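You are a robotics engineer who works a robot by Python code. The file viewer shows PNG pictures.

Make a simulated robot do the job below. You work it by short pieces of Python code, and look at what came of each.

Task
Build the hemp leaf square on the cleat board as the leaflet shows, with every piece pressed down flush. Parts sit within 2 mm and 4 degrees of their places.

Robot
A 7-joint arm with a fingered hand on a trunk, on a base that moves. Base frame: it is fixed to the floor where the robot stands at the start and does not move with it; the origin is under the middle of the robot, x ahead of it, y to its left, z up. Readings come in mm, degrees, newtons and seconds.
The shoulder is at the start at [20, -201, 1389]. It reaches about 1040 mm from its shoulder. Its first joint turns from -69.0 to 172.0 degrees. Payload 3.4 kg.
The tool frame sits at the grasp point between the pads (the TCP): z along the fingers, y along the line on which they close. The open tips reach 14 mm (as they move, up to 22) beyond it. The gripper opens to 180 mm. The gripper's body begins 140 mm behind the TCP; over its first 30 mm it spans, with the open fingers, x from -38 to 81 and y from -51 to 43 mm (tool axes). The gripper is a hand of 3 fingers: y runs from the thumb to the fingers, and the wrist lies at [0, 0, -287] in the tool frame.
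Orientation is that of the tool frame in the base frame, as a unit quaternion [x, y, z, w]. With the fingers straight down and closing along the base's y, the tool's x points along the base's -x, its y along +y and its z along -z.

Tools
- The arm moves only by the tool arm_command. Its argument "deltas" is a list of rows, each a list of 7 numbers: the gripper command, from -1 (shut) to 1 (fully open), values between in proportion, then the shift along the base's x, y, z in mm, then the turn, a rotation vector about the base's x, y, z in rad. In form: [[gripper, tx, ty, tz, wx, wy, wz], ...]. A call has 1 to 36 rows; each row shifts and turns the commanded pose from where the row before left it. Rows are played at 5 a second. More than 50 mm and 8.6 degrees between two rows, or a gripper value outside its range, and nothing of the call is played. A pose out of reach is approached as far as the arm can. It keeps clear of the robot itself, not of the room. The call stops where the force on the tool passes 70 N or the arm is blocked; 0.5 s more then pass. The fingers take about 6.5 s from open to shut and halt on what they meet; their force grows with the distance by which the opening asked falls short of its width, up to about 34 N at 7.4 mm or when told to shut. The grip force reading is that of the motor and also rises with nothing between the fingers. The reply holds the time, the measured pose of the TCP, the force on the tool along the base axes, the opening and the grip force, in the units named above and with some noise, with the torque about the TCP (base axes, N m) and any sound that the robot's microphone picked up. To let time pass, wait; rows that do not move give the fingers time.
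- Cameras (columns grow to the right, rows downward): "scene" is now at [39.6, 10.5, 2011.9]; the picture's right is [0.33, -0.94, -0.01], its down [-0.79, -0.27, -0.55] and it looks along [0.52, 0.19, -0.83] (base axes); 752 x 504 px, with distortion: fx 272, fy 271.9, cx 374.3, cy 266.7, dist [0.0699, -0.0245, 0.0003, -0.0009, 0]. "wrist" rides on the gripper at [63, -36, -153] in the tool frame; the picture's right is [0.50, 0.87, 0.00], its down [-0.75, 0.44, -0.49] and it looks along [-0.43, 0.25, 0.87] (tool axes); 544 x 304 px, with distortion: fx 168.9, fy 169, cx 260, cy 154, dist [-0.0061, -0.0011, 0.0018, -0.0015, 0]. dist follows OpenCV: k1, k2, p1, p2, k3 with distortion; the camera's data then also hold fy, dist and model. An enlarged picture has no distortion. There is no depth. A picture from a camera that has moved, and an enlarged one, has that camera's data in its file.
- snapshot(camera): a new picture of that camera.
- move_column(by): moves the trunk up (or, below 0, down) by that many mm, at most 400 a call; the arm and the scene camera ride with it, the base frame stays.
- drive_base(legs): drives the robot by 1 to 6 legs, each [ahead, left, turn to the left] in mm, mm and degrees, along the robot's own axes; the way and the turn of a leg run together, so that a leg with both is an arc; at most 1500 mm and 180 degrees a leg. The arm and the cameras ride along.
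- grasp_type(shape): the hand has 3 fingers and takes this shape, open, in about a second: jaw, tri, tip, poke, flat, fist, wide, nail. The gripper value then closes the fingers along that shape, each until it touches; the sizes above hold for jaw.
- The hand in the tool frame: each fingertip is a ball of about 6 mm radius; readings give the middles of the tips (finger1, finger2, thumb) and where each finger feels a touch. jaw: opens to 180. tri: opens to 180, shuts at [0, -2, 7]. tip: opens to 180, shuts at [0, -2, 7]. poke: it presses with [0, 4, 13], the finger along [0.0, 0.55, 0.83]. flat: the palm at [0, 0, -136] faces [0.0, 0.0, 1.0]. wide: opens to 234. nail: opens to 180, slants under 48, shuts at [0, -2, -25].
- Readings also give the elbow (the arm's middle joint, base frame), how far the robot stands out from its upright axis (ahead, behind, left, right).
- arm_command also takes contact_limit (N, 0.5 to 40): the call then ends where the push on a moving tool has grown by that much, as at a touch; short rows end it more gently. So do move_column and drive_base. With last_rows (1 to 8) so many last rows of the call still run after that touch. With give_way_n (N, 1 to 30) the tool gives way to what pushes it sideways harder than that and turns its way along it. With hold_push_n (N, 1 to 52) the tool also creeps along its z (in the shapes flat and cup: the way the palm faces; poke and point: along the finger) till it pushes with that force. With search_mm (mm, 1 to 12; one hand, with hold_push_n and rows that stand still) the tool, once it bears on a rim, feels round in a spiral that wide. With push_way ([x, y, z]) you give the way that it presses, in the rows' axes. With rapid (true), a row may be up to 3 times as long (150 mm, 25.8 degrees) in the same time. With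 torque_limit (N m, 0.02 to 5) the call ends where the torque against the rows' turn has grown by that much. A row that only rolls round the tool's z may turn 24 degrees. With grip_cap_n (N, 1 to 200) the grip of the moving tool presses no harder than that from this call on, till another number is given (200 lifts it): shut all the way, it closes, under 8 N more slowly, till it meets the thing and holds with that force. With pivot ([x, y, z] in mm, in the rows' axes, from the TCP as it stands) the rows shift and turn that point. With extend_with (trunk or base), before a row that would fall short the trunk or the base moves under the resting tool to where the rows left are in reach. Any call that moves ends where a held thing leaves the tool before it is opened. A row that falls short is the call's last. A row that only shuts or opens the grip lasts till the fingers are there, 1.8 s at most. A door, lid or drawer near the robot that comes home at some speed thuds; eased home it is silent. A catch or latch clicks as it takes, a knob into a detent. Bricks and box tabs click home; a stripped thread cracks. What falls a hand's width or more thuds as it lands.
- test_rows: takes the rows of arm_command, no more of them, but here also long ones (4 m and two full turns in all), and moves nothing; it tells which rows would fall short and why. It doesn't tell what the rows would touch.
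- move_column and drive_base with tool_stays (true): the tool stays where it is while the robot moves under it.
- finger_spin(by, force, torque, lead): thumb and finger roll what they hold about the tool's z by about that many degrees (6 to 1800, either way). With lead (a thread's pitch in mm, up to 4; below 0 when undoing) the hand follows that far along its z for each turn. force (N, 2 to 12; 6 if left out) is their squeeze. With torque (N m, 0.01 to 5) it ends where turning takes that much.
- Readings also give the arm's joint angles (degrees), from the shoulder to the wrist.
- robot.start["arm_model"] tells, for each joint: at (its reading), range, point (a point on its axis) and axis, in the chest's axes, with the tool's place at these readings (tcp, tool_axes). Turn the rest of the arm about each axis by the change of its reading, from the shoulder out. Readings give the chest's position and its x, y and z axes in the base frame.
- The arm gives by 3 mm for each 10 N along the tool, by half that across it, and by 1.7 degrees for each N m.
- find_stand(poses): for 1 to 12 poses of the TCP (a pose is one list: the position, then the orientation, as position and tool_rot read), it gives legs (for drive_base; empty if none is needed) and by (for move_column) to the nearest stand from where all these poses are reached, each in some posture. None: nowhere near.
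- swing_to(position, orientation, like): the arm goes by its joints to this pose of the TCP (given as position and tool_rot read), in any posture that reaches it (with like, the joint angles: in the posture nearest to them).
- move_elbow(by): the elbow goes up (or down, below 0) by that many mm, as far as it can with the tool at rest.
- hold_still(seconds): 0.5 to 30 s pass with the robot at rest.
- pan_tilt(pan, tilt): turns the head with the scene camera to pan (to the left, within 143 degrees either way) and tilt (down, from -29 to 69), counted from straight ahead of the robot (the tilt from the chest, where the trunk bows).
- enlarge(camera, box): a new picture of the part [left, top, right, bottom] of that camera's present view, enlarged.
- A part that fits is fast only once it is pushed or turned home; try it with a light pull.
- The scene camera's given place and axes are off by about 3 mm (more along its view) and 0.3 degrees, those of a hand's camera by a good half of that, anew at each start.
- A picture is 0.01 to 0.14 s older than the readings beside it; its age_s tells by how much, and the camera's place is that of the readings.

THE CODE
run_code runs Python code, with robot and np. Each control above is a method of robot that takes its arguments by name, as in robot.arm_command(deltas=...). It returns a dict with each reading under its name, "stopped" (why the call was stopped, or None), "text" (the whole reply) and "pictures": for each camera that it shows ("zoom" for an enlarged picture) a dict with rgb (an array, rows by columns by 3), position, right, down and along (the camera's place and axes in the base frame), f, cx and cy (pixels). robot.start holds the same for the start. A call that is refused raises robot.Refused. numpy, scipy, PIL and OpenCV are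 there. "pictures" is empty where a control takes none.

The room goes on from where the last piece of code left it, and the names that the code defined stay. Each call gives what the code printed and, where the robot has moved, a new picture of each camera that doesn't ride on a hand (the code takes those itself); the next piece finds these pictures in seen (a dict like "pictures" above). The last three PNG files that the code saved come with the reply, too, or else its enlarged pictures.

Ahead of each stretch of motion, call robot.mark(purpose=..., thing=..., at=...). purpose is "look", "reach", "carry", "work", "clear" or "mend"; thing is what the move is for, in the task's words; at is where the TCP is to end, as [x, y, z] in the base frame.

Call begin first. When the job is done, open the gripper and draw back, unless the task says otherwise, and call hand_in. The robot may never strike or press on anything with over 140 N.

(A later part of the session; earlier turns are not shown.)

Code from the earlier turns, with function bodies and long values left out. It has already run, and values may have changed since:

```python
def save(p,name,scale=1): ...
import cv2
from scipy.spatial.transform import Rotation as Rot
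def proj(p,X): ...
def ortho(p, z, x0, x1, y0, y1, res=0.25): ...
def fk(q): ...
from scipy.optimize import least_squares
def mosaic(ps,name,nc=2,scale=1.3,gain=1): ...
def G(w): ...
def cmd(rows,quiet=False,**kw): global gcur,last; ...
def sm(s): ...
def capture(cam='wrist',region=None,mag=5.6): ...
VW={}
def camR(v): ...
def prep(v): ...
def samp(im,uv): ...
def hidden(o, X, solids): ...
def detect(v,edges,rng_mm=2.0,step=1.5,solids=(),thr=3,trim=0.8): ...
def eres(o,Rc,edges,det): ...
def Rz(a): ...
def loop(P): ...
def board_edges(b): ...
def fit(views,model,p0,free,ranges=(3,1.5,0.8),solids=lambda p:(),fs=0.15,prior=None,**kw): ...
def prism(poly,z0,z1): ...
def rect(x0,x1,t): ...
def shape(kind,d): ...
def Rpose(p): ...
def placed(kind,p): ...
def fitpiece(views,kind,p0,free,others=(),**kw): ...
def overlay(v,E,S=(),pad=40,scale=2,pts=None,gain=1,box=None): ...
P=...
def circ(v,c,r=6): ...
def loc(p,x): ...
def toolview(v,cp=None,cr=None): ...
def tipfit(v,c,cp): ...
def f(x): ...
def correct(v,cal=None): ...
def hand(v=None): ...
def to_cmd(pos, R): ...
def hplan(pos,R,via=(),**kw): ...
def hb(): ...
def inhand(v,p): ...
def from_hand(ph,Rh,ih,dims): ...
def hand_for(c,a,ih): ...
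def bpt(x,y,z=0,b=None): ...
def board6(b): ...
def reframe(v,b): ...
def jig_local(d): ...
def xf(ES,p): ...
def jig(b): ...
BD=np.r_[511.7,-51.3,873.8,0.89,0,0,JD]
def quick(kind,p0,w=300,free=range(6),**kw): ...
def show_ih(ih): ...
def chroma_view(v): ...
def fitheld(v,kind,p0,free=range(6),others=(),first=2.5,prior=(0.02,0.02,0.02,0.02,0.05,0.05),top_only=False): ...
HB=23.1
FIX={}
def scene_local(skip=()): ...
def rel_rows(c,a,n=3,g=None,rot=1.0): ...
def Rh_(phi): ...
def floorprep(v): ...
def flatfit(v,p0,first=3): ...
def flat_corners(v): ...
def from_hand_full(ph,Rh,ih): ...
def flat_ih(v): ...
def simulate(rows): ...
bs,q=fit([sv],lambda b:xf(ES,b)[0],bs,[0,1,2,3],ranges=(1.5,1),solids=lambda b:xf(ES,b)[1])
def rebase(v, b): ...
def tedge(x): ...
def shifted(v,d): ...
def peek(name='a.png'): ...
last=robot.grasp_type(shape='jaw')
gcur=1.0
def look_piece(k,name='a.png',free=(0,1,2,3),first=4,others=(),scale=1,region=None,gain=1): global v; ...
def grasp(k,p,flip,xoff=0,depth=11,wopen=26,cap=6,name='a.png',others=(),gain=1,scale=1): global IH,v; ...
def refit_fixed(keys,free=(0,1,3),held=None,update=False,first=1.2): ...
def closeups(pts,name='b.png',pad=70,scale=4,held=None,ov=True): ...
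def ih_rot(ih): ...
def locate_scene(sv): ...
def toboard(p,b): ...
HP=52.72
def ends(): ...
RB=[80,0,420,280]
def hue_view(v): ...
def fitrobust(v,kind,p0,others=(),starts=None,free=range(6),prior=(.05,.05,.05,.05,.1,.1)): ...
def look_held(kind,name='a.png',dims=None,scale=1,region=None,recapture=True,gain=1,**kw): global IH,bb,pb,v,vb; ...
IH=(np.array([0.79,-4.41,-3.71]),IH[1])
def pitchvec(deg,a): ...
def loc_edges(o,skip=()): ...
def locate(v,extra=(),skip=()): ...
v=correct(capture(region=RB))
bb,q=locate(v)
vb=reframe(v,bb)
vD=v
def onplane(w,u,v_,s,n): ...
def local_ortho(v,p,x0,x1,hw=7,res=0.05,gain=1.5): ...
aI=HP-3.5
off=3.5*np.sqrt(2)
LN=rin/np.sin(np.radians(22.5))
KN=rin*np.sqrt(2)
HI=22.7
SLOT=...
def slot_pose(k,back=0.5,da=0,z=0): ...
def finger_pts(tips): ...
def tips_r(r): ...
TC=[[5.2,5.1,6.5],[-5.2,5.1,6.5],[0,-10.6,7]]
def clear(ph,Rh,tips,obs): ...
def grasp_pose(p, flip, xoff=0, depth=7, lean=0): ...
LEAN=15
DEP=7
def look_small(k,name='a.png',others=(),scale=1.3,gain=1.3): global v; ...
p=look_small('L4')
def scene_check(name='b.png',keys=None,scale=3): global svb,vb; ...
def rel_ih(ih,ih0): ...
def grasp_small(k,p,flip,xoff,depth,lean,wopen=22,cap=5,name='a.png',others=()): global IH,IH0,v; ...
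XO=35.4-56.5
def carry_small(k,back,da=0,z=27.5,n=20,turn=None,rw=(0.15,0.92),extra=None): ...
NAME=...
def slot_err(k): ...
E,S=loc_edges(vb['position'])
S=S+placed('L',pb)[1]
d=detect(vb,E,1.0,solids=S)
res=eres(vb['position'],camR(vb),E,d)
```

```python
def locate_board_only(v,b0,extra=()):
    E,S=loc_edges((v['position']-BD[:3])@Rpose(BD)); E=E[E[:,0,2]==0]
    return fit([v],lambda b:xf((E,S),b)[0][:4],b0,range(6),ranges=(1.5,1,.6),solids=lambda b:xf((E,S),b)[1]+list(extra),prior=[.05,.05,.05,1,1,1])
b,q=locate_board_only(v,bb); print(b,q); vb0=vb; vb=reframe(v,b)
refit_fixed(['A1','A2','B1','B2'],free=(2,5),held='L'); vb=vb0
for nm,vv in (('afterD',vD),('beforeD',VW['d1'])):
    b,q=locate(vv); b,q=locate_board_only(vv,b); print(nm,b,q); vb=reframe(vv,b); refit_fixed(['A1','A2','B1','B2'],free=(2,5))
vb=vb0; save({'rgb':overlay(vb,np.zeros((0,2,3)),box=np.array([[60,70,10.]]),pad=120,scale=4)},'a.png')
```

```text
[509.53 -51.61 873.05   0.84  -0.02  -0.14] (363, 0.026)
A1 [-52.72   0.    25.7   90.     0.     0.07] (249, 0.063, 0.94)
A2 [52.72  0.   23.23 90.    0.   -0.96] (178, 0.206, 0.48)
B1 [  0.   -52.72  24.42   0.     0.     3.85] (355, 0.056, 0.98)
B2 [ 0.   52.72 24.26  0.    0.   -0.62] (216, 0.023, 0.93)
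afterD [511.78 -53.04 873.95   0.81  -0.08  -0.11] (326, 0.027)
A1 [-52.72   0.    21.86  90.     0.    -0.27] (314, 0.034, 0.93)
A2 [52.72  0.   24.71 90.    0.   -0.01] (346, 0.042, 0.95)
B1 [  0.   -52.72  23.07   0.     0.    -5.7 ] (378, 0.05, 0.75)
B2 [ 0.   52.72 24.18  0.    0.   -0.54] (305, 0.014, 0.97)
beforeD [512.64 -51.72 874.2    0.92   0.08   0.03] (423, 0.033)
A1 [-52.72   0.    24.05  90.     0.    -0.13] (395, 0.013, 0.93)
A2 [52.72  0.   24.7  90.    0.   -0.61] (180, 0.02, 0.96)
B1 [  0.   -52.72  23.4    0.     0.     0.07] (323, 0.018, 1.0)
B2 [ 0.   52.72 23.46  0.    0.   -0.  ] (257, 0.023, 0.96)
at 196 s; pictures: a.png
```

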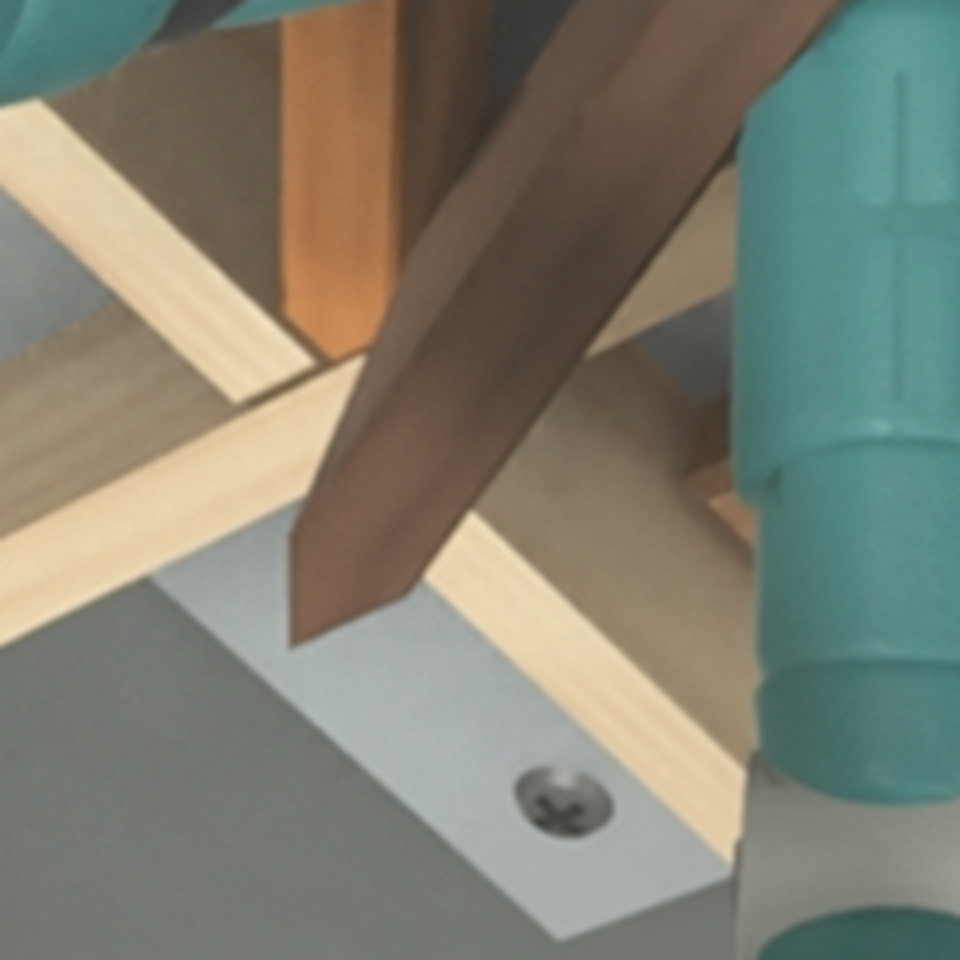

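```python
def board_view(vv):
    if vv['cam']=='scene':
        E,S=loc_edges(np.zeros(3)+[0,0,1000])
        b,q=fit([vv],lambda b:xf((E,S),b)[0][:4],bs,[0,1,2,3],ranges=(4,2,1.5,1),solids=lambda b:xf((E,S),b)[1])
    else:
        b,q=locate(vv); b,q=locate_board_only(vv,b)
    return reframe(vv,b)
def multi_fit(views,k,extra=()):
    p0=FIX[k]; El=shape(k[0],p0[6:])[0]; top=(abs(El[:,:,2])<1e-6).all(1); oth=scene_local(skip=(k,))[1]+list(extra)
    if k[0]=='A': top&=~((abs(El[:,:,0])<60).all(1)&(abs(El[:,0,1]-El[:,1,1])>1))
    p,q=fit(views,lambda p:placed(k[0],p)[0][top],p0,[0,1,2,3,5],ranges=(2,1.2,.8,.6),solids=lambda p:placed(k[0],p)[1]+oth,step=1)
    e=loc(p,[[x,0,0] for x in ((HP,-HP) if k[0] in 'AB' else (p[6]/2,-p[6]/2))])
    print(k,p[:6],q,'ends',e.round(2).tolist()); return p
sv=capture('scene',[440,325,530,420])
views=[board_view(x) for x in (vD,v,sv)]
for k in FIX: multi_fit(views,k)
save(sv,'a.png')
```

```text
A2 [53.02  0.66 24.17 90.02  0.   -0.03] (907, 0.033) ends [[53.01, 53.38, 24.2], [53.04, -52.06, 24.14]]
A1 [-52.34  -0.25  24.17  90.06   0.     0.16] (701, 0.038) ends [[-52.39, 52.47, 24.02], [-52.29, -52.97, 24.32]]
B1 [  0.08 -52.78  23.88   0.44   0.    -0.28] (962, 0.023) ends [[52.8, -52.38, 24.14], [-52.63, -53.19, 23.62]]
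B2 [ 0.43 52.97 23.87  0.42  0.    0.06] (926, 0.035) ends [[53.15, 53.35, 23.82], [-52.29, 52.58, 23.93]]
D [ 0.65  0.4  22.35 45.4   0.   -0.67] (525, 0.058) ends [[49.3, 49.74, 23.16], [-48.01, -48.95, 21.54]]
at 196 s; pictures: a.png
```

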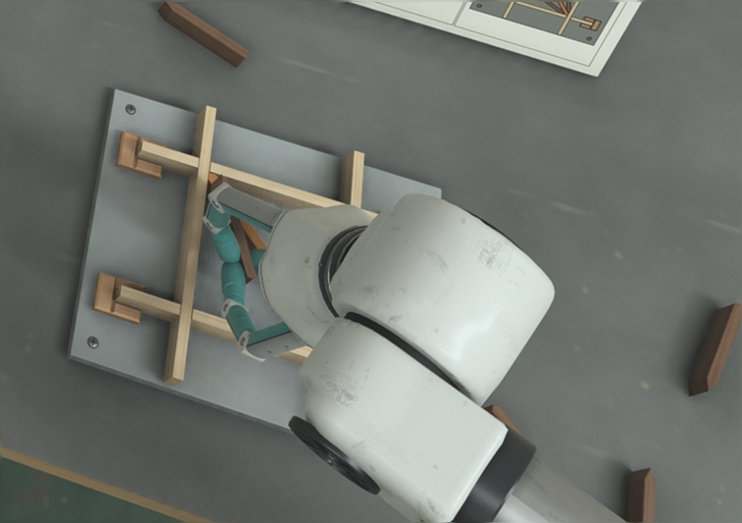

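```python
SH=0.43
def set_frame(sh):
    s_=HP*np.tan(np.radians(sh))
    FIX['A1'][:4]=[-HP,-s_,HB,90];FIX['A2'][:4]=[HP,s_,HB,90];FIX['B1'][:4]=[0,-HP,HB,sh];FIX['B2'][:4]=[0,HP,HB,sh];FIX['D'][:4]=[0,0,HI,45+sh/2]
    t=np.tan(np.radians(sh)); f=lambda x,y:(x,y+t*x)
    SLOT.update({'L4':(f(aI-off,aI),22.5+sh*.75),'L2':(f(-aI,-aI+off),247.5+sh*.25),'L1':(f(aI,aI-off),67.5+sh*.25),'L3':(f(-aI+off,-aI),202.5+sh*.75),'S1':(f(-aI,aI),135+sh/2),'S2':(f(aI,-aI),315+sh/2)})
def junction(k):
    a,b=('L4','L2') if k in ('L4','L2','S1') else ('L3','L1')
    ua,ub=Rz(SLOT[a][1])[:2,0],Rz(SLOT[b][1])[:2,0]; t=np.linalg.solve(np.c_[ua,-ub],np.array(SLOT[b][0])-SLOT[a][0]); return SLOT[a][0]+ua*t[0]
def locate(v,extra=(),skip=(),b0=None):
    global SH
    set_frame(0); E0,_=loc_edges((v['position']-BD[:3])@Rpose(BD),skip); E0=np.concatenate([E0[:4],E0[E0[:,0,2]>1]]); set_frame(SH); S=scene_local(skip)[1]
    def mod(b):
        E=E0.copy(); E[:4]+=[b[7],b[8],-0.8]; E[4:,:,1]+=np.tan(np.radians(b[6]))*E[4:,:,0]; return xf((E,S),b)
    sol=lambda b:mod(b)[1]+list(extra)
    b,q=fit([v],lambda b:mod(b)[0][:4],np.r_[BD[:6] if b0 is None else b0[:6],SH,-.3,-.1],[0,1,2,3],ranges=(4,2,1),solids=sol,prior=[.2,.2,.2,2])
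    b,q=fit([v],lambda b:mod(b)[0],b,[0,1,2,3,6,7,8],ranges=(1.5,1),solids=sol,prior=[.05,.05,.05,1,.5,1,1])
    b,q=fit([v],lambda b:mod(b)[0],b,range(9),ranges=(1.2,.8,.5),solids=sol,prior=[.05,.05,.05,1,2,2,.5,1,1] if v['cam']=='wrist' else [.05,.05,.05,1,20,20,.5,1,1])
    SH=b[6]; set_frame(SH); return b[:6],(q,'shear %.2f'%SH,b[7:].round(2).tolist())
def slot_err(k,p=None):
    p=pb if p is None else p
    c,a=SLOT[k]; R=Rz(a); X=loc(p,[[p[6]/2,0,0],[p[6]/2,0,-p[8]],[-p[6]/2,0,0],[-p[6]/2,0,-p[8]]])
    X=(X-[*c,0])@R; X[2:,0]+=np.linalg.norm(junction(k)-c)
    print(k,'slot frame: point top',X[0],'bottom',X[1],'| blunt top',X[2],'bottom',X[3])
look_held('L',dims=P['L4'][6:],scale=1,gain=1.2); slot_err('L4')
print({k:round(float(np.linalg.norm(junction(k)-SLOT[k][0])),2) for k in SLOT})
```

```text
board [509.96 -51.55 874.     0.87   0.01  -0.07] ((903, 0.036), 'shear 0.37', [-0.42, -0.15])
piece in board [ 7.37 34.6  50.59 23.08  1.03  0.07] (280, 0.038, 0.95, 2740)
in hand [-23.74  -3.2    7.55] rot [-2.92 15.44  0.49]
bottom tips [[39.75, 48.84, 27.85], [-25.38, 21.09, 27.94]]
L4 slot frame: point top [-4.39  0.73 50.55] bottom [-4.42  1.14 27.85] | blunt top [-3.45  0.36 50.63] bottom [-3.48  0.77 27.94]
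{'L4': 71.74, 'L2': 71.73, 'L1': 71.73, 'L3': 71.74, 'S1': 38.55, 'S2': 38.55}
at 196 s; pictures: a.png
```

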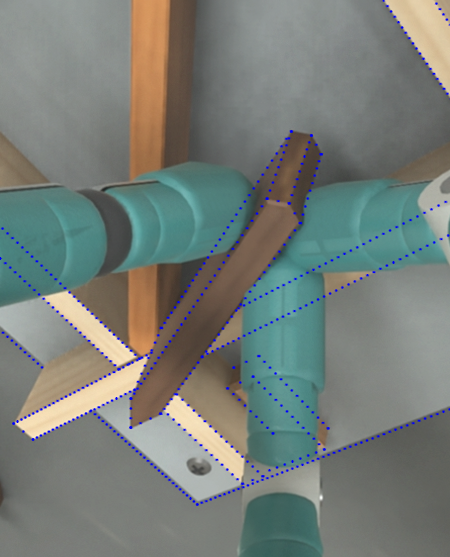

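```python
def go_slot(k,back,z,da=0,n=3,dy=0,rot=1.0):
    p=slot_pose(k,back,da,z); return rel_rows(loc(p,[0,dy,0])[0],p[3],n=n,rot=rot)
def down(d,n): return [[gcur,0,0,-d*f,0,0,0] for f in np.diff(sm(np.linspace(0.12,1,n+1)))/(1-sm(0.12))]
rows=go_slot('L4',4.5,25)+down(23,8)
cmd(rows,contact_limit=2.5); print(last.get('touch'))
look_held('L',dims=P['L4'][6:],scale=1.3,gain=1.3); slot_err('L4')
```

```text
shift [ 0.08 -0.4  -2.98] turn [-0.91 -0.48 -0.3 ]
t 199.8 pos [492.7 -24.1 899.6] psi 204.63 tilt [15.17  3.96] F [0.3, 0.1, 0.2] T [-0.05, 0.03, 0.02] w 5.6 gf 4.8 stop None
[[2.2, 1.9, 7.4], [-3.8, 1.4, 5.5], [-0.1, -7.5, 6.8]]
board [510.06 -51.65 873.35   0.99  -0.01  -0.03] ((972, 0.036), 'shear 0.33', [-0.43, -0.14])
piece in board [ 6.22 32.8  26.7  23.    0.53 -0.93] (279, 0.058, 0.94, 2287)
in hand [-23.01  -3.45   5.1 ] rot [-3.2  14.72  0.25]
bottom tips [[39.06, 46.96, 4.58], [-26.1, 19.3, 3.43]]
L4 slot frame: point top [-6.15 -0.52 27.27] bottom [-5.78 -0.31  4.58] | blunt top [-5.21 -0.82 26.12] bottom [-4.85 -0.61  3.43]
at 200 s; pictures: scene, a.png
```

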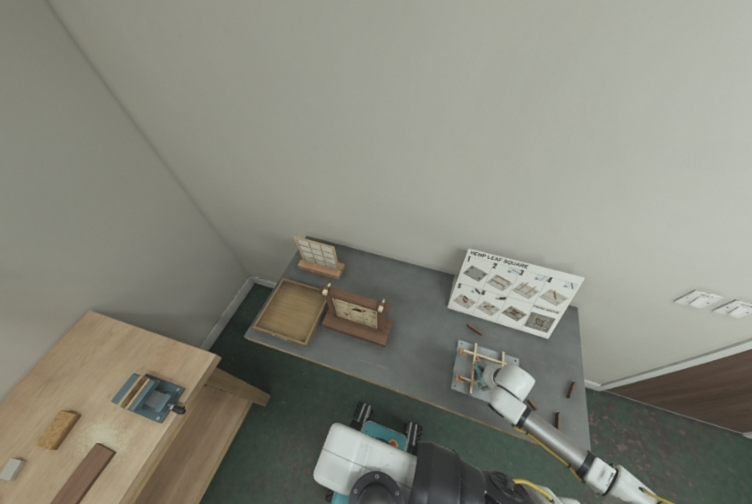

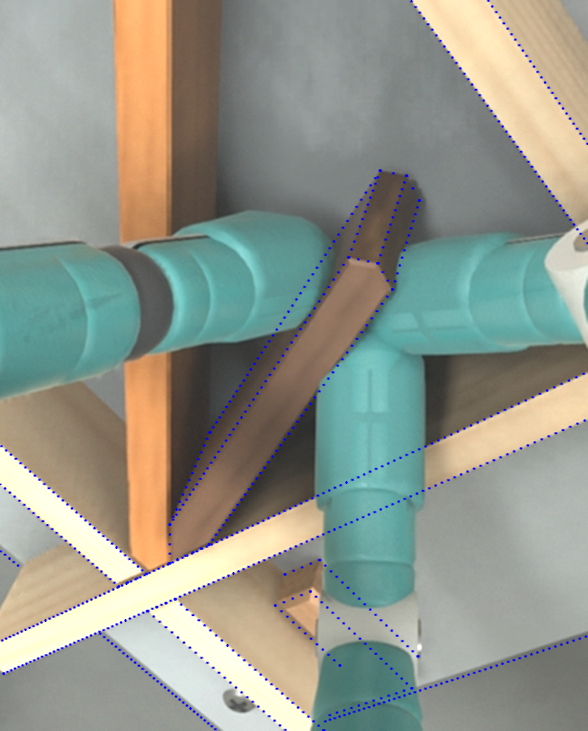

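```python
def mask_hand(svb,ph,Rh,tips):
    m=svb['mask'].copy(); sph=[]
    for t,a in zip(tips,(30,150,270)):
        u=np.array([np.cos(np.radians(a)),np.sin(np.radians(a)),0]); t=np.array(t); k1=t+u*19+[0,0,-27]; k2=u*(np.linalg.norm(t[:2])*.5+45)+[0,0,-68]; k3=u*28+[0,0,-135]
        for A,B,r_ in ((k1,k2,11),(k2,k3,13)): sph+=[(A+(B-A)*s_,r_) for s_ in np.linspace(0,1,9)]
    sph+=[(np.array([0,0,z]),50) for z in range(-170,-330,-20)]+[(np.array([60,-35,-165]),28)]
    for c,r_ in sph:
        X=ph+Rh@c; uv=proj(svb,X)[0]; cv2.circle(m,(int(uv[0]),int(uv[1])),int(r_*svb['f']/((X-svb['position'])@svb['along'])),1,-1)
    svb['mask']=m; return svb
def scene_view(vb=None):
    global SH
    sv=capture('scene',[440,325,530,420]); prep(sv)
    b_=cv2.GaussianBlur(sv['rgb'].astype(np.float32),(0,0),1); sv['mask']=cv2.dilate(((b_[...,1]-b_[...,0])>0.2*b_[...,1]+4).astype(np.uint8),np.ones((5,5),np.uint8))
    sh=SH
    if vb is not None:
        ph,Rh=hand(vb); mask_hand(sv,Rpose(bs)@ph+bs[:3],Rpose(bs)@Rh,last['fingertips'])
    b,q=locate(sv,b0=bs); print('scene',b,q)
    if vb is not None: SH=sh; set_frame(SH)
    return reframe(sv,b)
def fitmulti(views,kind,p0,others=(),starts=None,free=range(6),prior=(.3,.3,.3,.1,.2,.2)):
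    vhs=[hue_view(x) for x in views]; best=None; free=list(free); pr=np.r_[prior,np.full(6,.05)][free]
    if starts is None: starts=[(0,0,0,0),(0,0,1.5,0),(0,0,-1.5,0),(0,0.9,0,0),(0,-0.9,0,0),(1.2,0,0,0),(-1.2,0,0,0),(0,0,0,2),(0,0,0,-2)]
    for dx,dy,pit,rol in starts:
        p=np.array(p0,float); p[:3]=loc(p,[dx,dy,0])[0]; p[5]+=pit; p[4]+=rol
        for rg in (1.3,1.0,0.7,0.5):
            E,S=placed(kind,p); ds=[detect(x,E,rg,solids=S+list(others),step=0.8,trim=0.5,thr=1.5) for x in vhs]; d=np.vstack(ds)
            if len(d)<10: break
            ln=np.linalg.norm(E[:,1]-E[:,0],axis=1)[d[:,0].astype(int)]; wt=np.where(ln<12,1.8,1.0)*np.concatenate([np.full(len(x),1.0 if w_['cam']=='wrist' else 0.6) for x,w_ in zip(ds,views)])
            def f(x):
                q=p.copy(); q[free]=x; E_=placed(kind,q)[0]
                return np.r_[np.concatenate([eres(w_['position'],camR(w_),E_,x_) for x_,w_ in zip(ds,views) if len(x_)])*wt,(x-np.array(p0)[free])*pr]
            s=least_squares(f,p[free],loss='soft_l1' if rg>.9 else 'cauchy',f_scale=0.18); p[free]=s.x
        else:
            r=abs(s.fun[:len(d)])/wt; sc=(np.exp(-(r/0.2)**2)*wt**2*np.minimum(d[:,3],12)).sum()
            if best is None or sc>best[0]: best=(sc,p,([len(x) for x in ds],round(float(np.median(r)),3),round(float((r<0.2).mean()),2),round(float(sc))))
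    return best[1],best[2]
def show2(p,kind,name='a.png',gain=1.25,extra=()):
    E,S=placed(kind,p); E2,S2=scene_local(); box=E.reshape(-1,3)
    for k in extra: E=np.concatenate([E,placed(k[0],FIX[k])[0]])
    mosaic([overlay(vb,E,S+S2,scale=1.6,box=box,pad=60,gain=gain),overlay(svb,E,S+S2,scale=5,box=box,pad=18,gain=gain*1.15)],name,2,1)
def look2(k,name='a.png',recapture=True,**kw):
    global IH,v,vb,svb,pb,bb
    dims=P[k][6:]
    if recapture:
        v=correct(capture(region=RB)); p0=from_hand(*hand(v),IH,dims)
        bb,q=locate(v,placed(k[0],p0)[1]); print('board',bb,q); vb=reframe(v,bb)
    svb=scene_view(vb); ih=IH
    pb,q=fitmulti([vb,svb],k[0],from_hand(*hand(vb),IH,dims),others=scene_local()[1],**kw); print('piece',pb[:6],q)
    IH=inhand(vb,pb); rel_ih(IH,ih); slot_err(k); show2(pb,k[0],name)
IH=(np.array([-23.4,-3.3,6.4]),IH[1])
look2('L4',recapture=False)
```

```text
scene [508.   -52.28 880.1    0.76  -0.35   0.44] ((878, 0.039), 'shear 0.43', [-0.12, -0.33])
piece [ 6.34 32.88 26.5  23.01  0.52 -0.97] ([280, 53], 0.065, 0.86, 2642)
in-hand change [ 0.31 -0.11 -1.08] roll,pitch,yaw [-0.01 -0.03  0.01]
L4 slot frame: point top [-6.   -0.48 27.1 ] bottom [-5.62 -0.27  4.41] | blunt top [-5.07 -0.79 25.91] bottom [-4.69 -0.59  3.21]
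at 200 s; pictures: a.png
```

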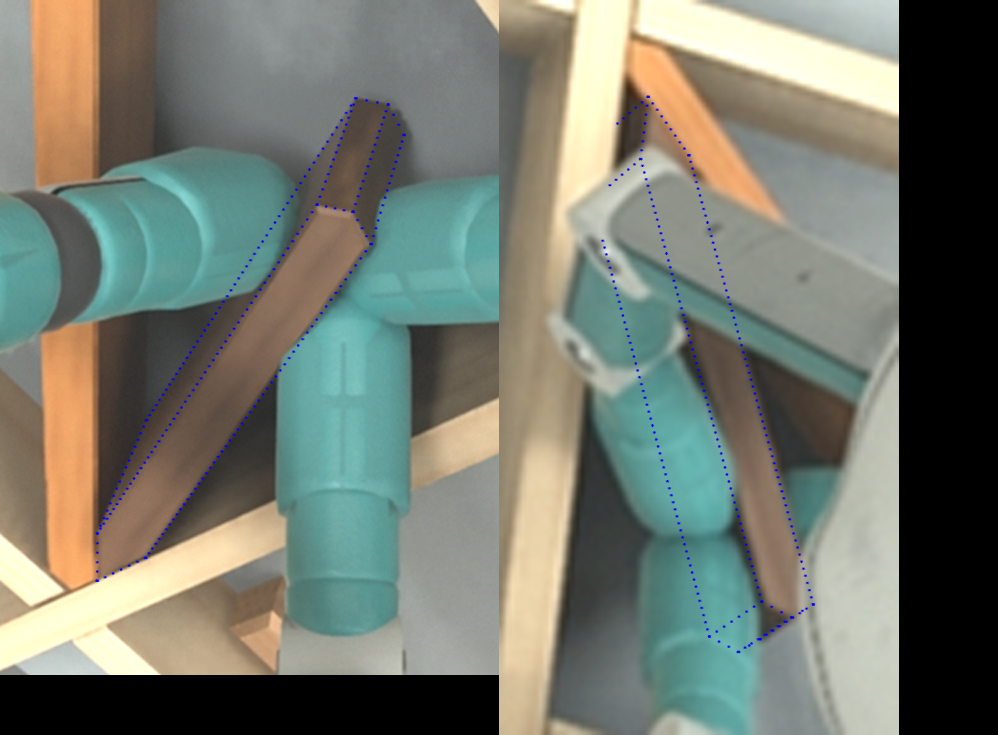

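```python
robot.mark(purpose='work',thing=NAME['L4'],at=[498,-22,897])
cmd(go_slot('L4',0.2,1.3,n=6,dy=-0.2,da=0.3),contact_limit=2.5); print(last['fingertips'],last.get('touch'))
look2('L4')
```

```text
shift [ 5.2   2.52 -2.14] turn [-0.87  0.67  0.04]
t 201.3 pos [498.5 -22.3 895.9] psi 204.79 tilt [14.6   2.92] F [-0.2, 0.2, -0.6] T [0.0, -0.03, 0.0] w 5.6 gf 5.3 stop None
[[3.1, 4.5, 7.3], [-6.0, 5.2, 5.8], [0.9, -11.1, 7.8]] [[1.7, 2.3, 7.3], [-3.3, 2.7, 6.5], [0.0, -6.7, 6.9]]
board [511.33 -50.97 873.93   0.9    0.     0.  ] ((1047, 0.03), 'shear 0.38', [-0.34, -0.35])
scene [507.82 -52.12 880.78   0.75  -0.35   0.51] ((810, 0.035), 'shear 0.44', [-0.07, -0.4])
piece [11.84 34.96 22.93 23.32 -0.18  0.21] ([251, 21], 0.057, 0.85, 2175)
in-hand change [-0.17  0.22  0.64] roll,pitch,yaw [0.07 0.15 0.27]
L4 slot frame: point top [-0.13 -0.53 22.81] bottom [-0.21 -0.6   0.11] | blunt top [ 0.81 -1.19 23.06] bottom [ 0.73 -1.26  0.36]
at 201 s; pictures: scene, a.png
```

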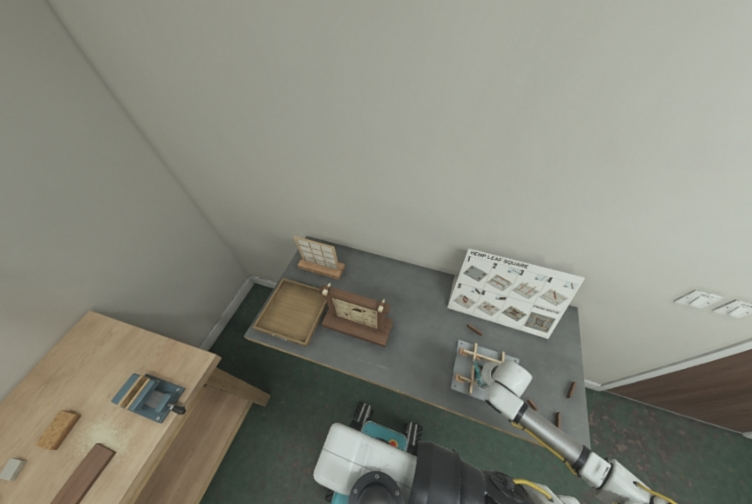

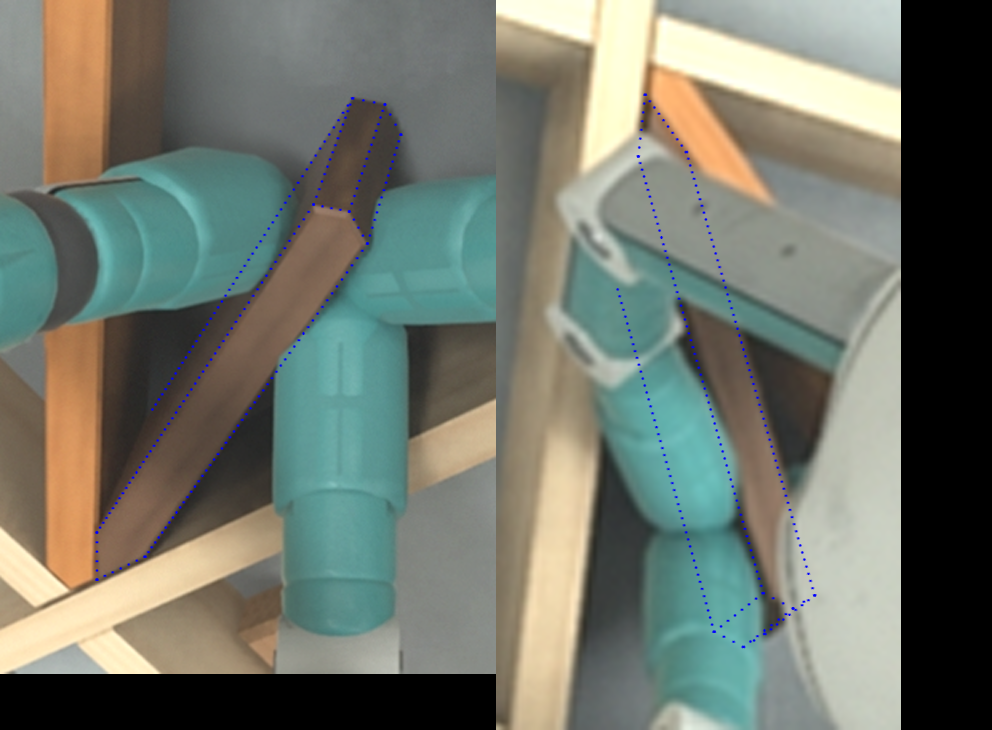

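```python
def slot_vec(k,al,lat,up): return Rz(BD[3]+SLOT[k][1])@[al,lat,up]
d=slot_vec('L4',1.1,0.5,-0.6)
cmd([[-1,*(d/3),0,0,0]]*3,contact_limit=2.5); print(last['fingertips'],last.get('touch'))
look2('L4','b.png')
robot.mark(purpose='clear',thing=NAME['L4'],at=[490,-25,930])
r=cmd([[G(16),0,0,0,0,0,0]]); print(r['fingertips'],r.get('touch'))
look2('L4')
```

```text
t 202.3 pos [500.1 -21.2 895.6] psi 204.79 tilt [14.6   2.92] F [-0.4, 0.1, 0.1] T [0.01, 0.0, -0.01] w 5.6 gf 5.7 stop None
[[3.1, 4.5, 7.3], [-6.0, 5.2, 5.8], [0.9, -11.1, 7.8]] [[1.8, 1.7, 6.2], [-3.0, 2.1, 5.7], [-0.4, -6.2, 6.9]]
board [511.41 -51.73 874.8    0.85   0.02  -0.11] ((1028, 0.027), 'shear 0.38', [-0.32, -0.42])
scene [509.26 -52.88 877.44   0.8   -0.24   0.01] ((797, 0.047), 'shear 0.48', [-0.39, -0.21])
piece [11.81 35.39 23.96 23.01 -0.03  1.02] ([254, 20], 0.048, 0.87, 2314)
in-hand change [ 0.94 -0.54 -1.77] roll,pitch,yaw [ 0.14  0.81 -0.32]
L4 slot frame: point top [ 0.   -0.31 23.33] bottom [-0.4  -0.32  0.64] | blunt top [ 0.96 -0.58 24.59] bottom [ 0.55 -0.6   1.9 ]
t 203.5 pos [500.4 -21.3 895.7] psi 204.79 tilt [14.6   2.92] F [0.2, -0.1, -0.1] T [-0.02, 0.0, 0.05] w 15.0 gf 0.1 stop None
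[[11.2, 8.3, 7.1], [-8.8, 7.9, 6.6], [-0.1, -14.8, 7.8]] [None, [-15.2, 15.7, 7.3], None]
board [511.23 -51.32 874.88   0.81   0.    -0.08] ((1007, 0.026), 'shear -0.00', [-0.27, -0.88])
scene [509.31 -52.5  877.1    0.8   -0.24   0.  ] ((793, 0.044), 'shear 0.05', [-0.39, -0.6])
piece [12.53 35.   22.52 23.75  0.2  -0.77] ([299, 34], 0.053, 0.88, 2585)
in-hand change [0.05 0.01 1.53] roll,pitch,yaw [ 0.24 -1.74  0.71]
L4 slot frame: point top [ 0.63 -0.21 23.  ] bottom [ 0.93 -0.13  0.3 ] | blunt top [ 1.4  -1.76 22.05] bottom [ 1.71 -1.68 -0.65]
at 204 s; pictures: scene, b.png, a.png
```

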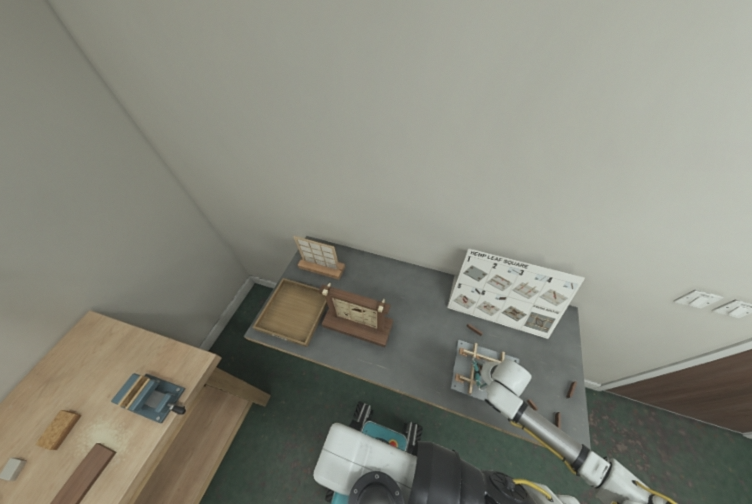

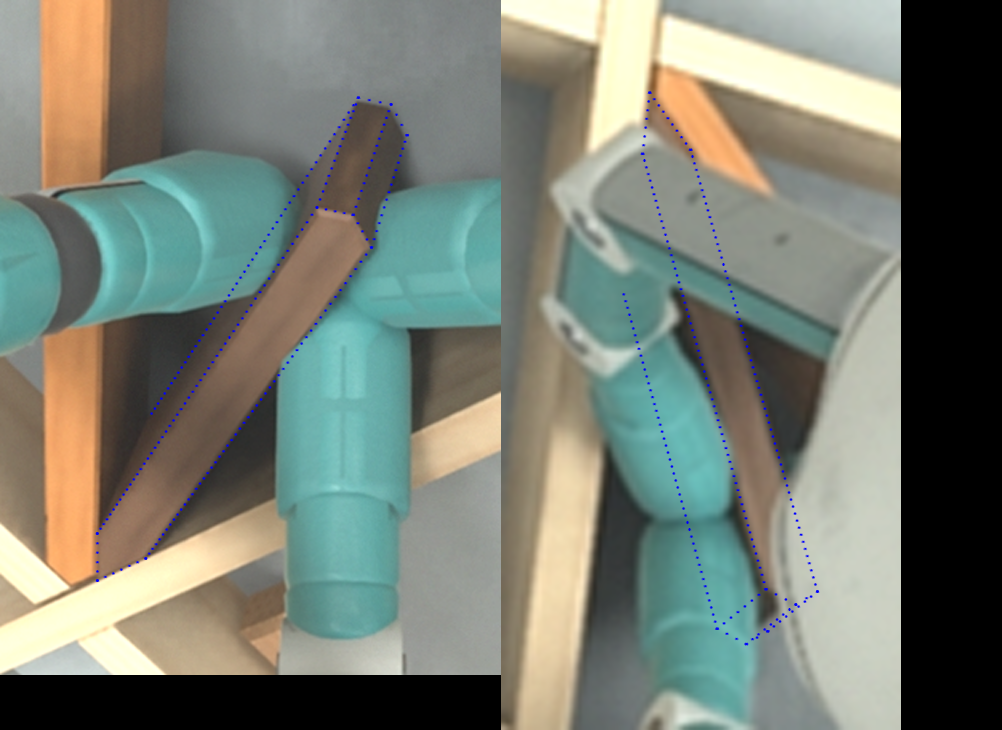

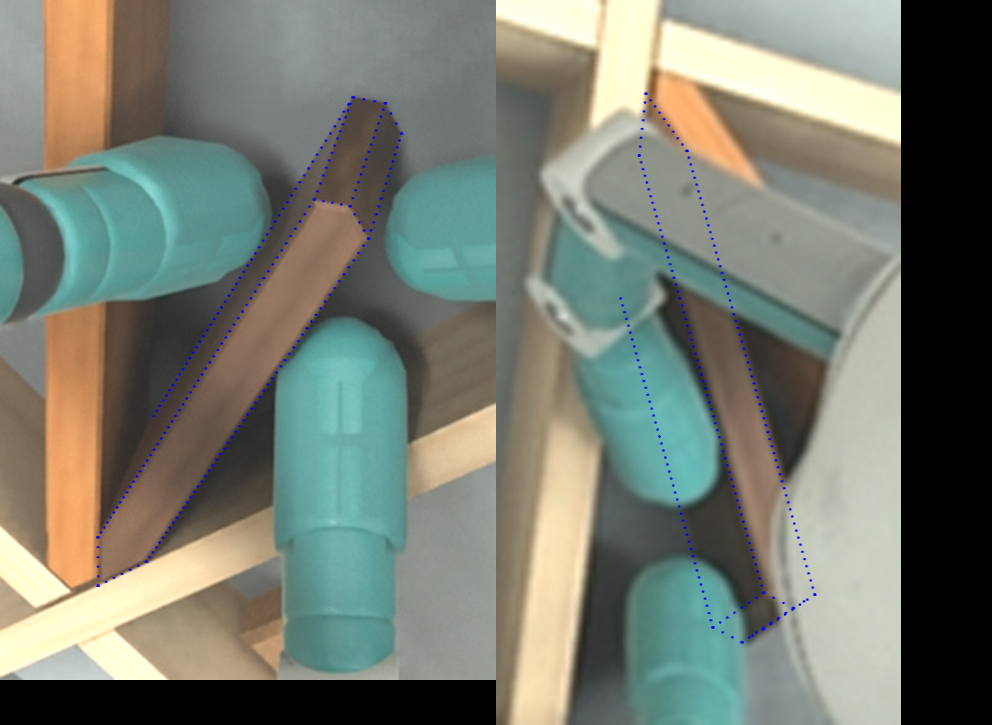

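```python
def leave_to(kprev,k,flip,xoff,depth,lean,n=18,turn=None,wopen=25,rw=(0.2,0.95)):
    gp,gR=grasp_pose(P[k],flip,xoff,depth,lean)
    ph,_=hand(); bk=slot_vec(kprev,-1,0,0) if kprev[0]=='L' else np.zeros(3)
    rows=hplan(gp+[0,0,30],gR,via=[ph+[0,0,30]+bk*4,ph+[0,0,60]+bk*8,ph+[0,0,90]+bk*10,gp+[0,0,80]],n=n,rw=rw,g=G(wopen),gw=(0.3,0.6),turn=turn,wmax=8.3,vmax=44)
    t=robot.test_rows(deltas=[[float(x) for x in r] for r in rows])['text']; print(len(rows),t.split('\n')[0])
    if not t.startswith('every'): return False
    robot.mark(purpose='reach',thing=NAME[k],at=[float(x) for x in gp])
    r=cmd(rows); print(r['joint angles'],r['elbow']); return r['stopped'] is None
def scene_check(keys,name='b.png'):
    global svb
    svb=scene_view()
    for k in keys:
        p0=FIX[k].copy(); p0[2]=HI; p0[4:6]=0
        p,q=fitmulti([svb],k[0],p0,others=scene_local(skip=(k,))[1],free=(0,1,3),starts=[(0,0,0,0),(1,0,0,0),(-1,0,0,0),(0,1,0,0),(0,-1,0,0)]); FIX[k]=p; slot_err(k,p); print(q)
    im=ortho(svb,22.8,-60,60,-60,60,0.14); save({'rgb':np.clip(im*1.3,0,255).astype(np.uint8)},name)
FIX['L4']=pb.copy()
if leave_to('L4','L2',False,XO,DEP,LEAN):
    p=look_small('L2'); scene_check(['L4'])
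```

```text
23 every row is in reach
t 209.2 pos [ 583.6 -359.   911.6] psi 161.32 tilt [-14.06   4.85] F [0.2, 0.1, 0.5] T [-0.01, 0.03, -0.02] w 24.9 gf 0.1 stop None
[56.3, 56.6, -61.4, 55.1, 78.9, -93.9, -76.2] [313.4, -249.0, 1271.0]
L2 [ 561.89 -355.35  884.25  161.  ] -> [ 560.24 -356.    884.72  160.97    0.      0.  ] (332, 0.056, 0.95, 3206)
hand [ 583.78 -359.81  911.43] psi 161.24 tilt [-14.22   4.81]
dims [70.64  7.11 21.59  8.08  1.45  2.44]
scene [508.9  -52.48 877.99   0.81  -0.19   0.13] ((1492, 0.049), 'shear 0.01', [-0.29, -0.41])
L4 slot frame: point top [ 0.33 -0.21 22.7 ] bottom [ 0.33 -0.21  0.  ] | blunt top [ 1.1 -1.4 22.7] bottom [ 1.1 -1.4  0. ]
([324], 0.181, 0.55, 706)
at 209 s; pictures: scene, a.png, b.png
```

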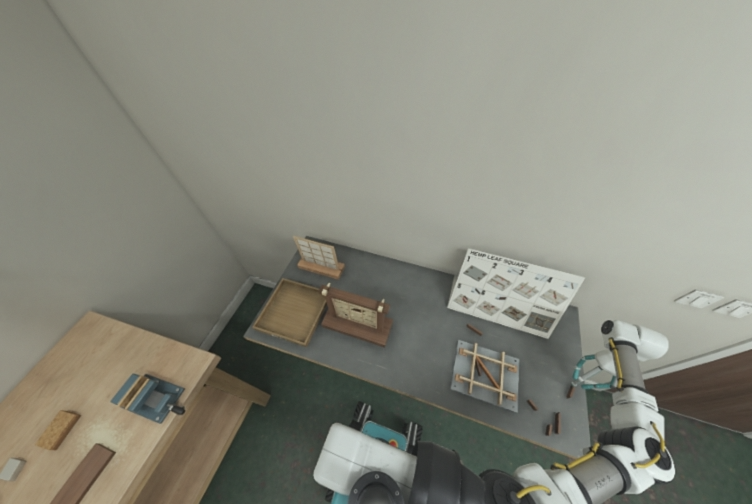

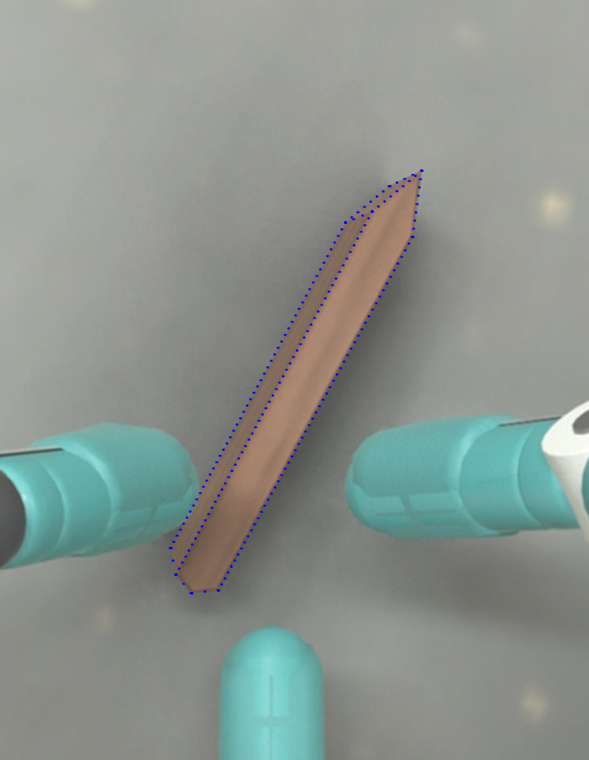

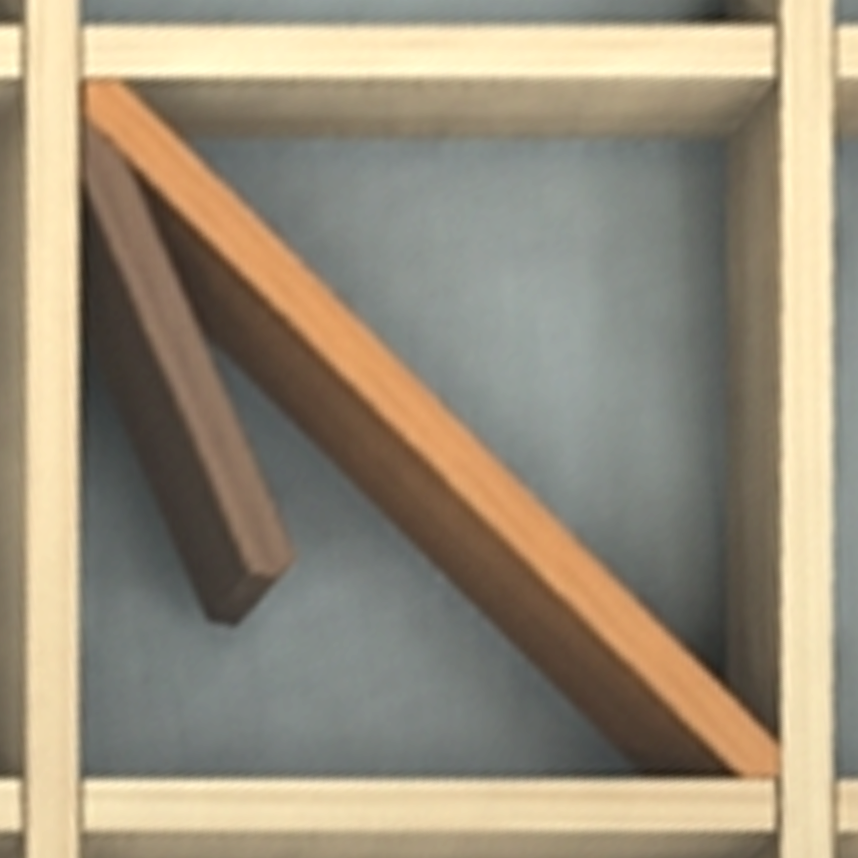

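```python
def poly(k,p): return placed(k[0],p)[0][:6,0,:2] if k[0] in 'LSD' else loc(p,np.c_[rect(-p[6]/2,p[6]/2,7.0),np.zeros(4)])[:,:2]
def pdist(A,B):
    best=-99
    for P_,Q_ in ((A,B),(B,A)):
        e=np.roll(P_,-1,0)-P_; n=np.c_[e[:,1],-e[:,0]]; n/=np.linalg.norm(n,axis=1)[:,None]
        if n[0]@(P_[0]-P_.mean(0))<0: n=-n
        best=max(best,((Q_@n.T).min(0)-(P_*n).sum(1)).max())
    return best
def gaps(k,p): return {j:round(float(d),2) for j,q in FIX.items() if j!=k for d in [pdist(poly(k,p),poly(j,q))] if d<6}
for bk,da in ((4,4),(4,3.5),(3.5,3),(2.5,3),(1.6,2.5),(1.2,1.5),(0.8,0.5),(0.4,0),(0.4,-0.6)):
    ps=slot_pose('L2',bk,da,3); gp,gR=grasp_pose(ps,False,XO,DEP,LEAN); print(bk,da,gaps('L2',ps),clear(gp,gR,TC,FIX.values()))
ok=grasp_small('L2',p,False,XO,DEP,LEAN)
```

```text
4 4 {'A1': 0.63, 'D': 1.78, 'L4': 2.88} [ 0.9  5.1 -0.3]
4 3.5 {'A1': 0.74, 'D': 1.75, 'L4': 2.25} [ 1.3  5.8 -0.1]
3.5 3 {'A1': 0.69, 'D': 1.51, 'L4': 1.71} [1.6 6.2 0.6]
2.5 3 {'A1': 0.36, 'D': 1.08, 'L4': 1.87} [1.3 5.9 1.5]
1.6 2.5 {'A1': 0.15, 'D': 0.68, 'L4': 1.4} [1.4 6.2 2.6]
1.2 1.5 {'A1': 0.19, 'D': 0.49, 'L4': 0.72} [2.2 5.9 3.5]
0.8 0.5 {'A1': 0.22, 'B1': 5.69, 'D': 0.31, 'L4': 0.67} [2.9 4.9 4.4]
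0.4 0 {'A1': 0.15, 'B1': 5.32, 'D': 0.15, 'L4': 0.82} [3.1 4.6 4.3]
0.4 -0.6 {'A1': 0.16, 'B1': 5.32, 'D': 0.05, 'L4': 0.54} [3.6 3.9 3.8]
t 210.9 pos [ 584.2 -358.4  885. ] psi 160.74 tilt [-14.1    5.16] F [0.4, 0.1, 0.5] T [-0.03, 0.02, -0.03] w 23.5 gf 0.1 stop None
grip point error (along, across, up) [ 0.21 -0.11 -0.86] (335, 0.052, 0.97, 3226)
t 212.6 pos [ 584.3 -358.3  884.9] psi 160.74 tilt [-14.1    5.16] F [-0.2, -0.4, 0.1] T [-0.04, -0.04, -0.04] w 6.9 gf 4.8 stop None
[[5.3, 4.6, 6.4], [-5.2, 4.3, 6.7], [-0.6, -11.3, 7.1]] [[3.7, 1.2, 6.2], [-2.7, 0.4, 7.3], [0.1, -6.6, 7.1]]
[ 560.51 -356.28  886.44  159.85   -1.92    1.04] (281, 0.036, 0.94, 2862)
in-hand change [ 1.09 -0.02  0.2 ] roll,pitch,yaw [-1.76  1.31 -0.86]
tips in piece [[-17.0, -8.1, -5.8], [-27.0, -7.9, -9.0], [-22.7, 7.8, -7.6]]
at 213 s; pictures: scene, a.png
```

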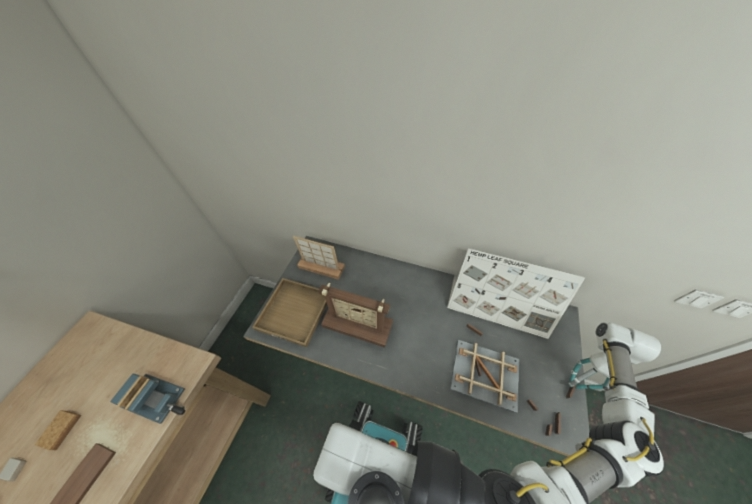

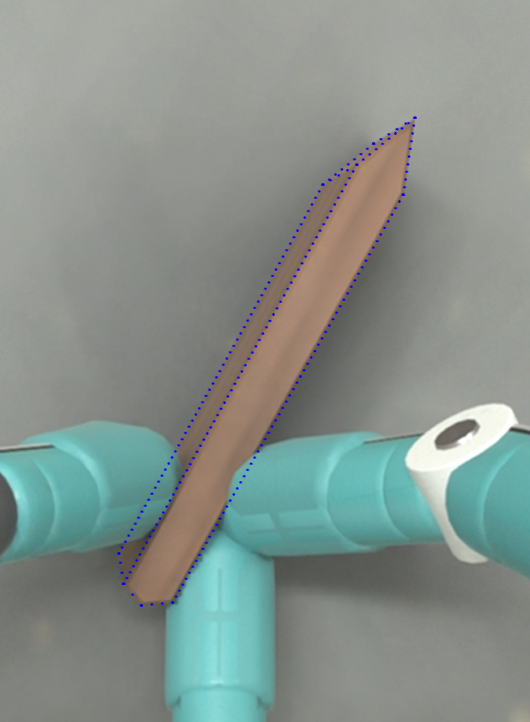

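```python
if carry_small('L2',3.5,3.2):
    look2('L2'); print(gaps('L2',pb))
```

```text
30 every row is in reach
t 219.5 pos [478.2 -32.5 923.3] psi 251.86 tilt [ -3.1  -15.04] F [-0.3, 0.8, -0.5] T [0.02, -0.01, 0.03] w 6.1 gf 5.0 stop None
[48.1, 58.1, -77.1, 130.1, 56.2, -101.8, -91.6] [[6.0, 3.8, 7.2], [-4.5, 4.9, 7.8], [-0.6, -11.3, 7.1]] [[4.4, 2.0, 6.8], [-2.5, 0.5, 7.7], [-0.7, -6.3, 7.2]]
board [510.44 -50.93 873.45   0.95  -0.03   0.01] ((1053, 0.042), 'shear -0.00', [-0.38, -0.28])
scene [508.78 -52.36 878.     0.8   -0.15   0.17] ((811, 0.056), 'shear -0.00', [-0.28, -0.41])
piece [ -37.06   -5.76   49.63 -109.06   -0.43    1.39] ([280, 87], 0.069, 0.71, 2723)
in-hand change [-0.22 -0.39  0.59] roll,pitch,yaw [-0.31  0.6   0.44]
L2 slot frame: point top [-4.9  -1.38 48.77] bottom [-5.44 -1.59 26.08] | blunt top [-4.   -5.63 50.49] bottom [-4.54 -5.83 27.8 ]
{'A1': 0.05, 'D': 3.15, 'L4': 3.1}
at 220 s; pictures: scene, a.png
```

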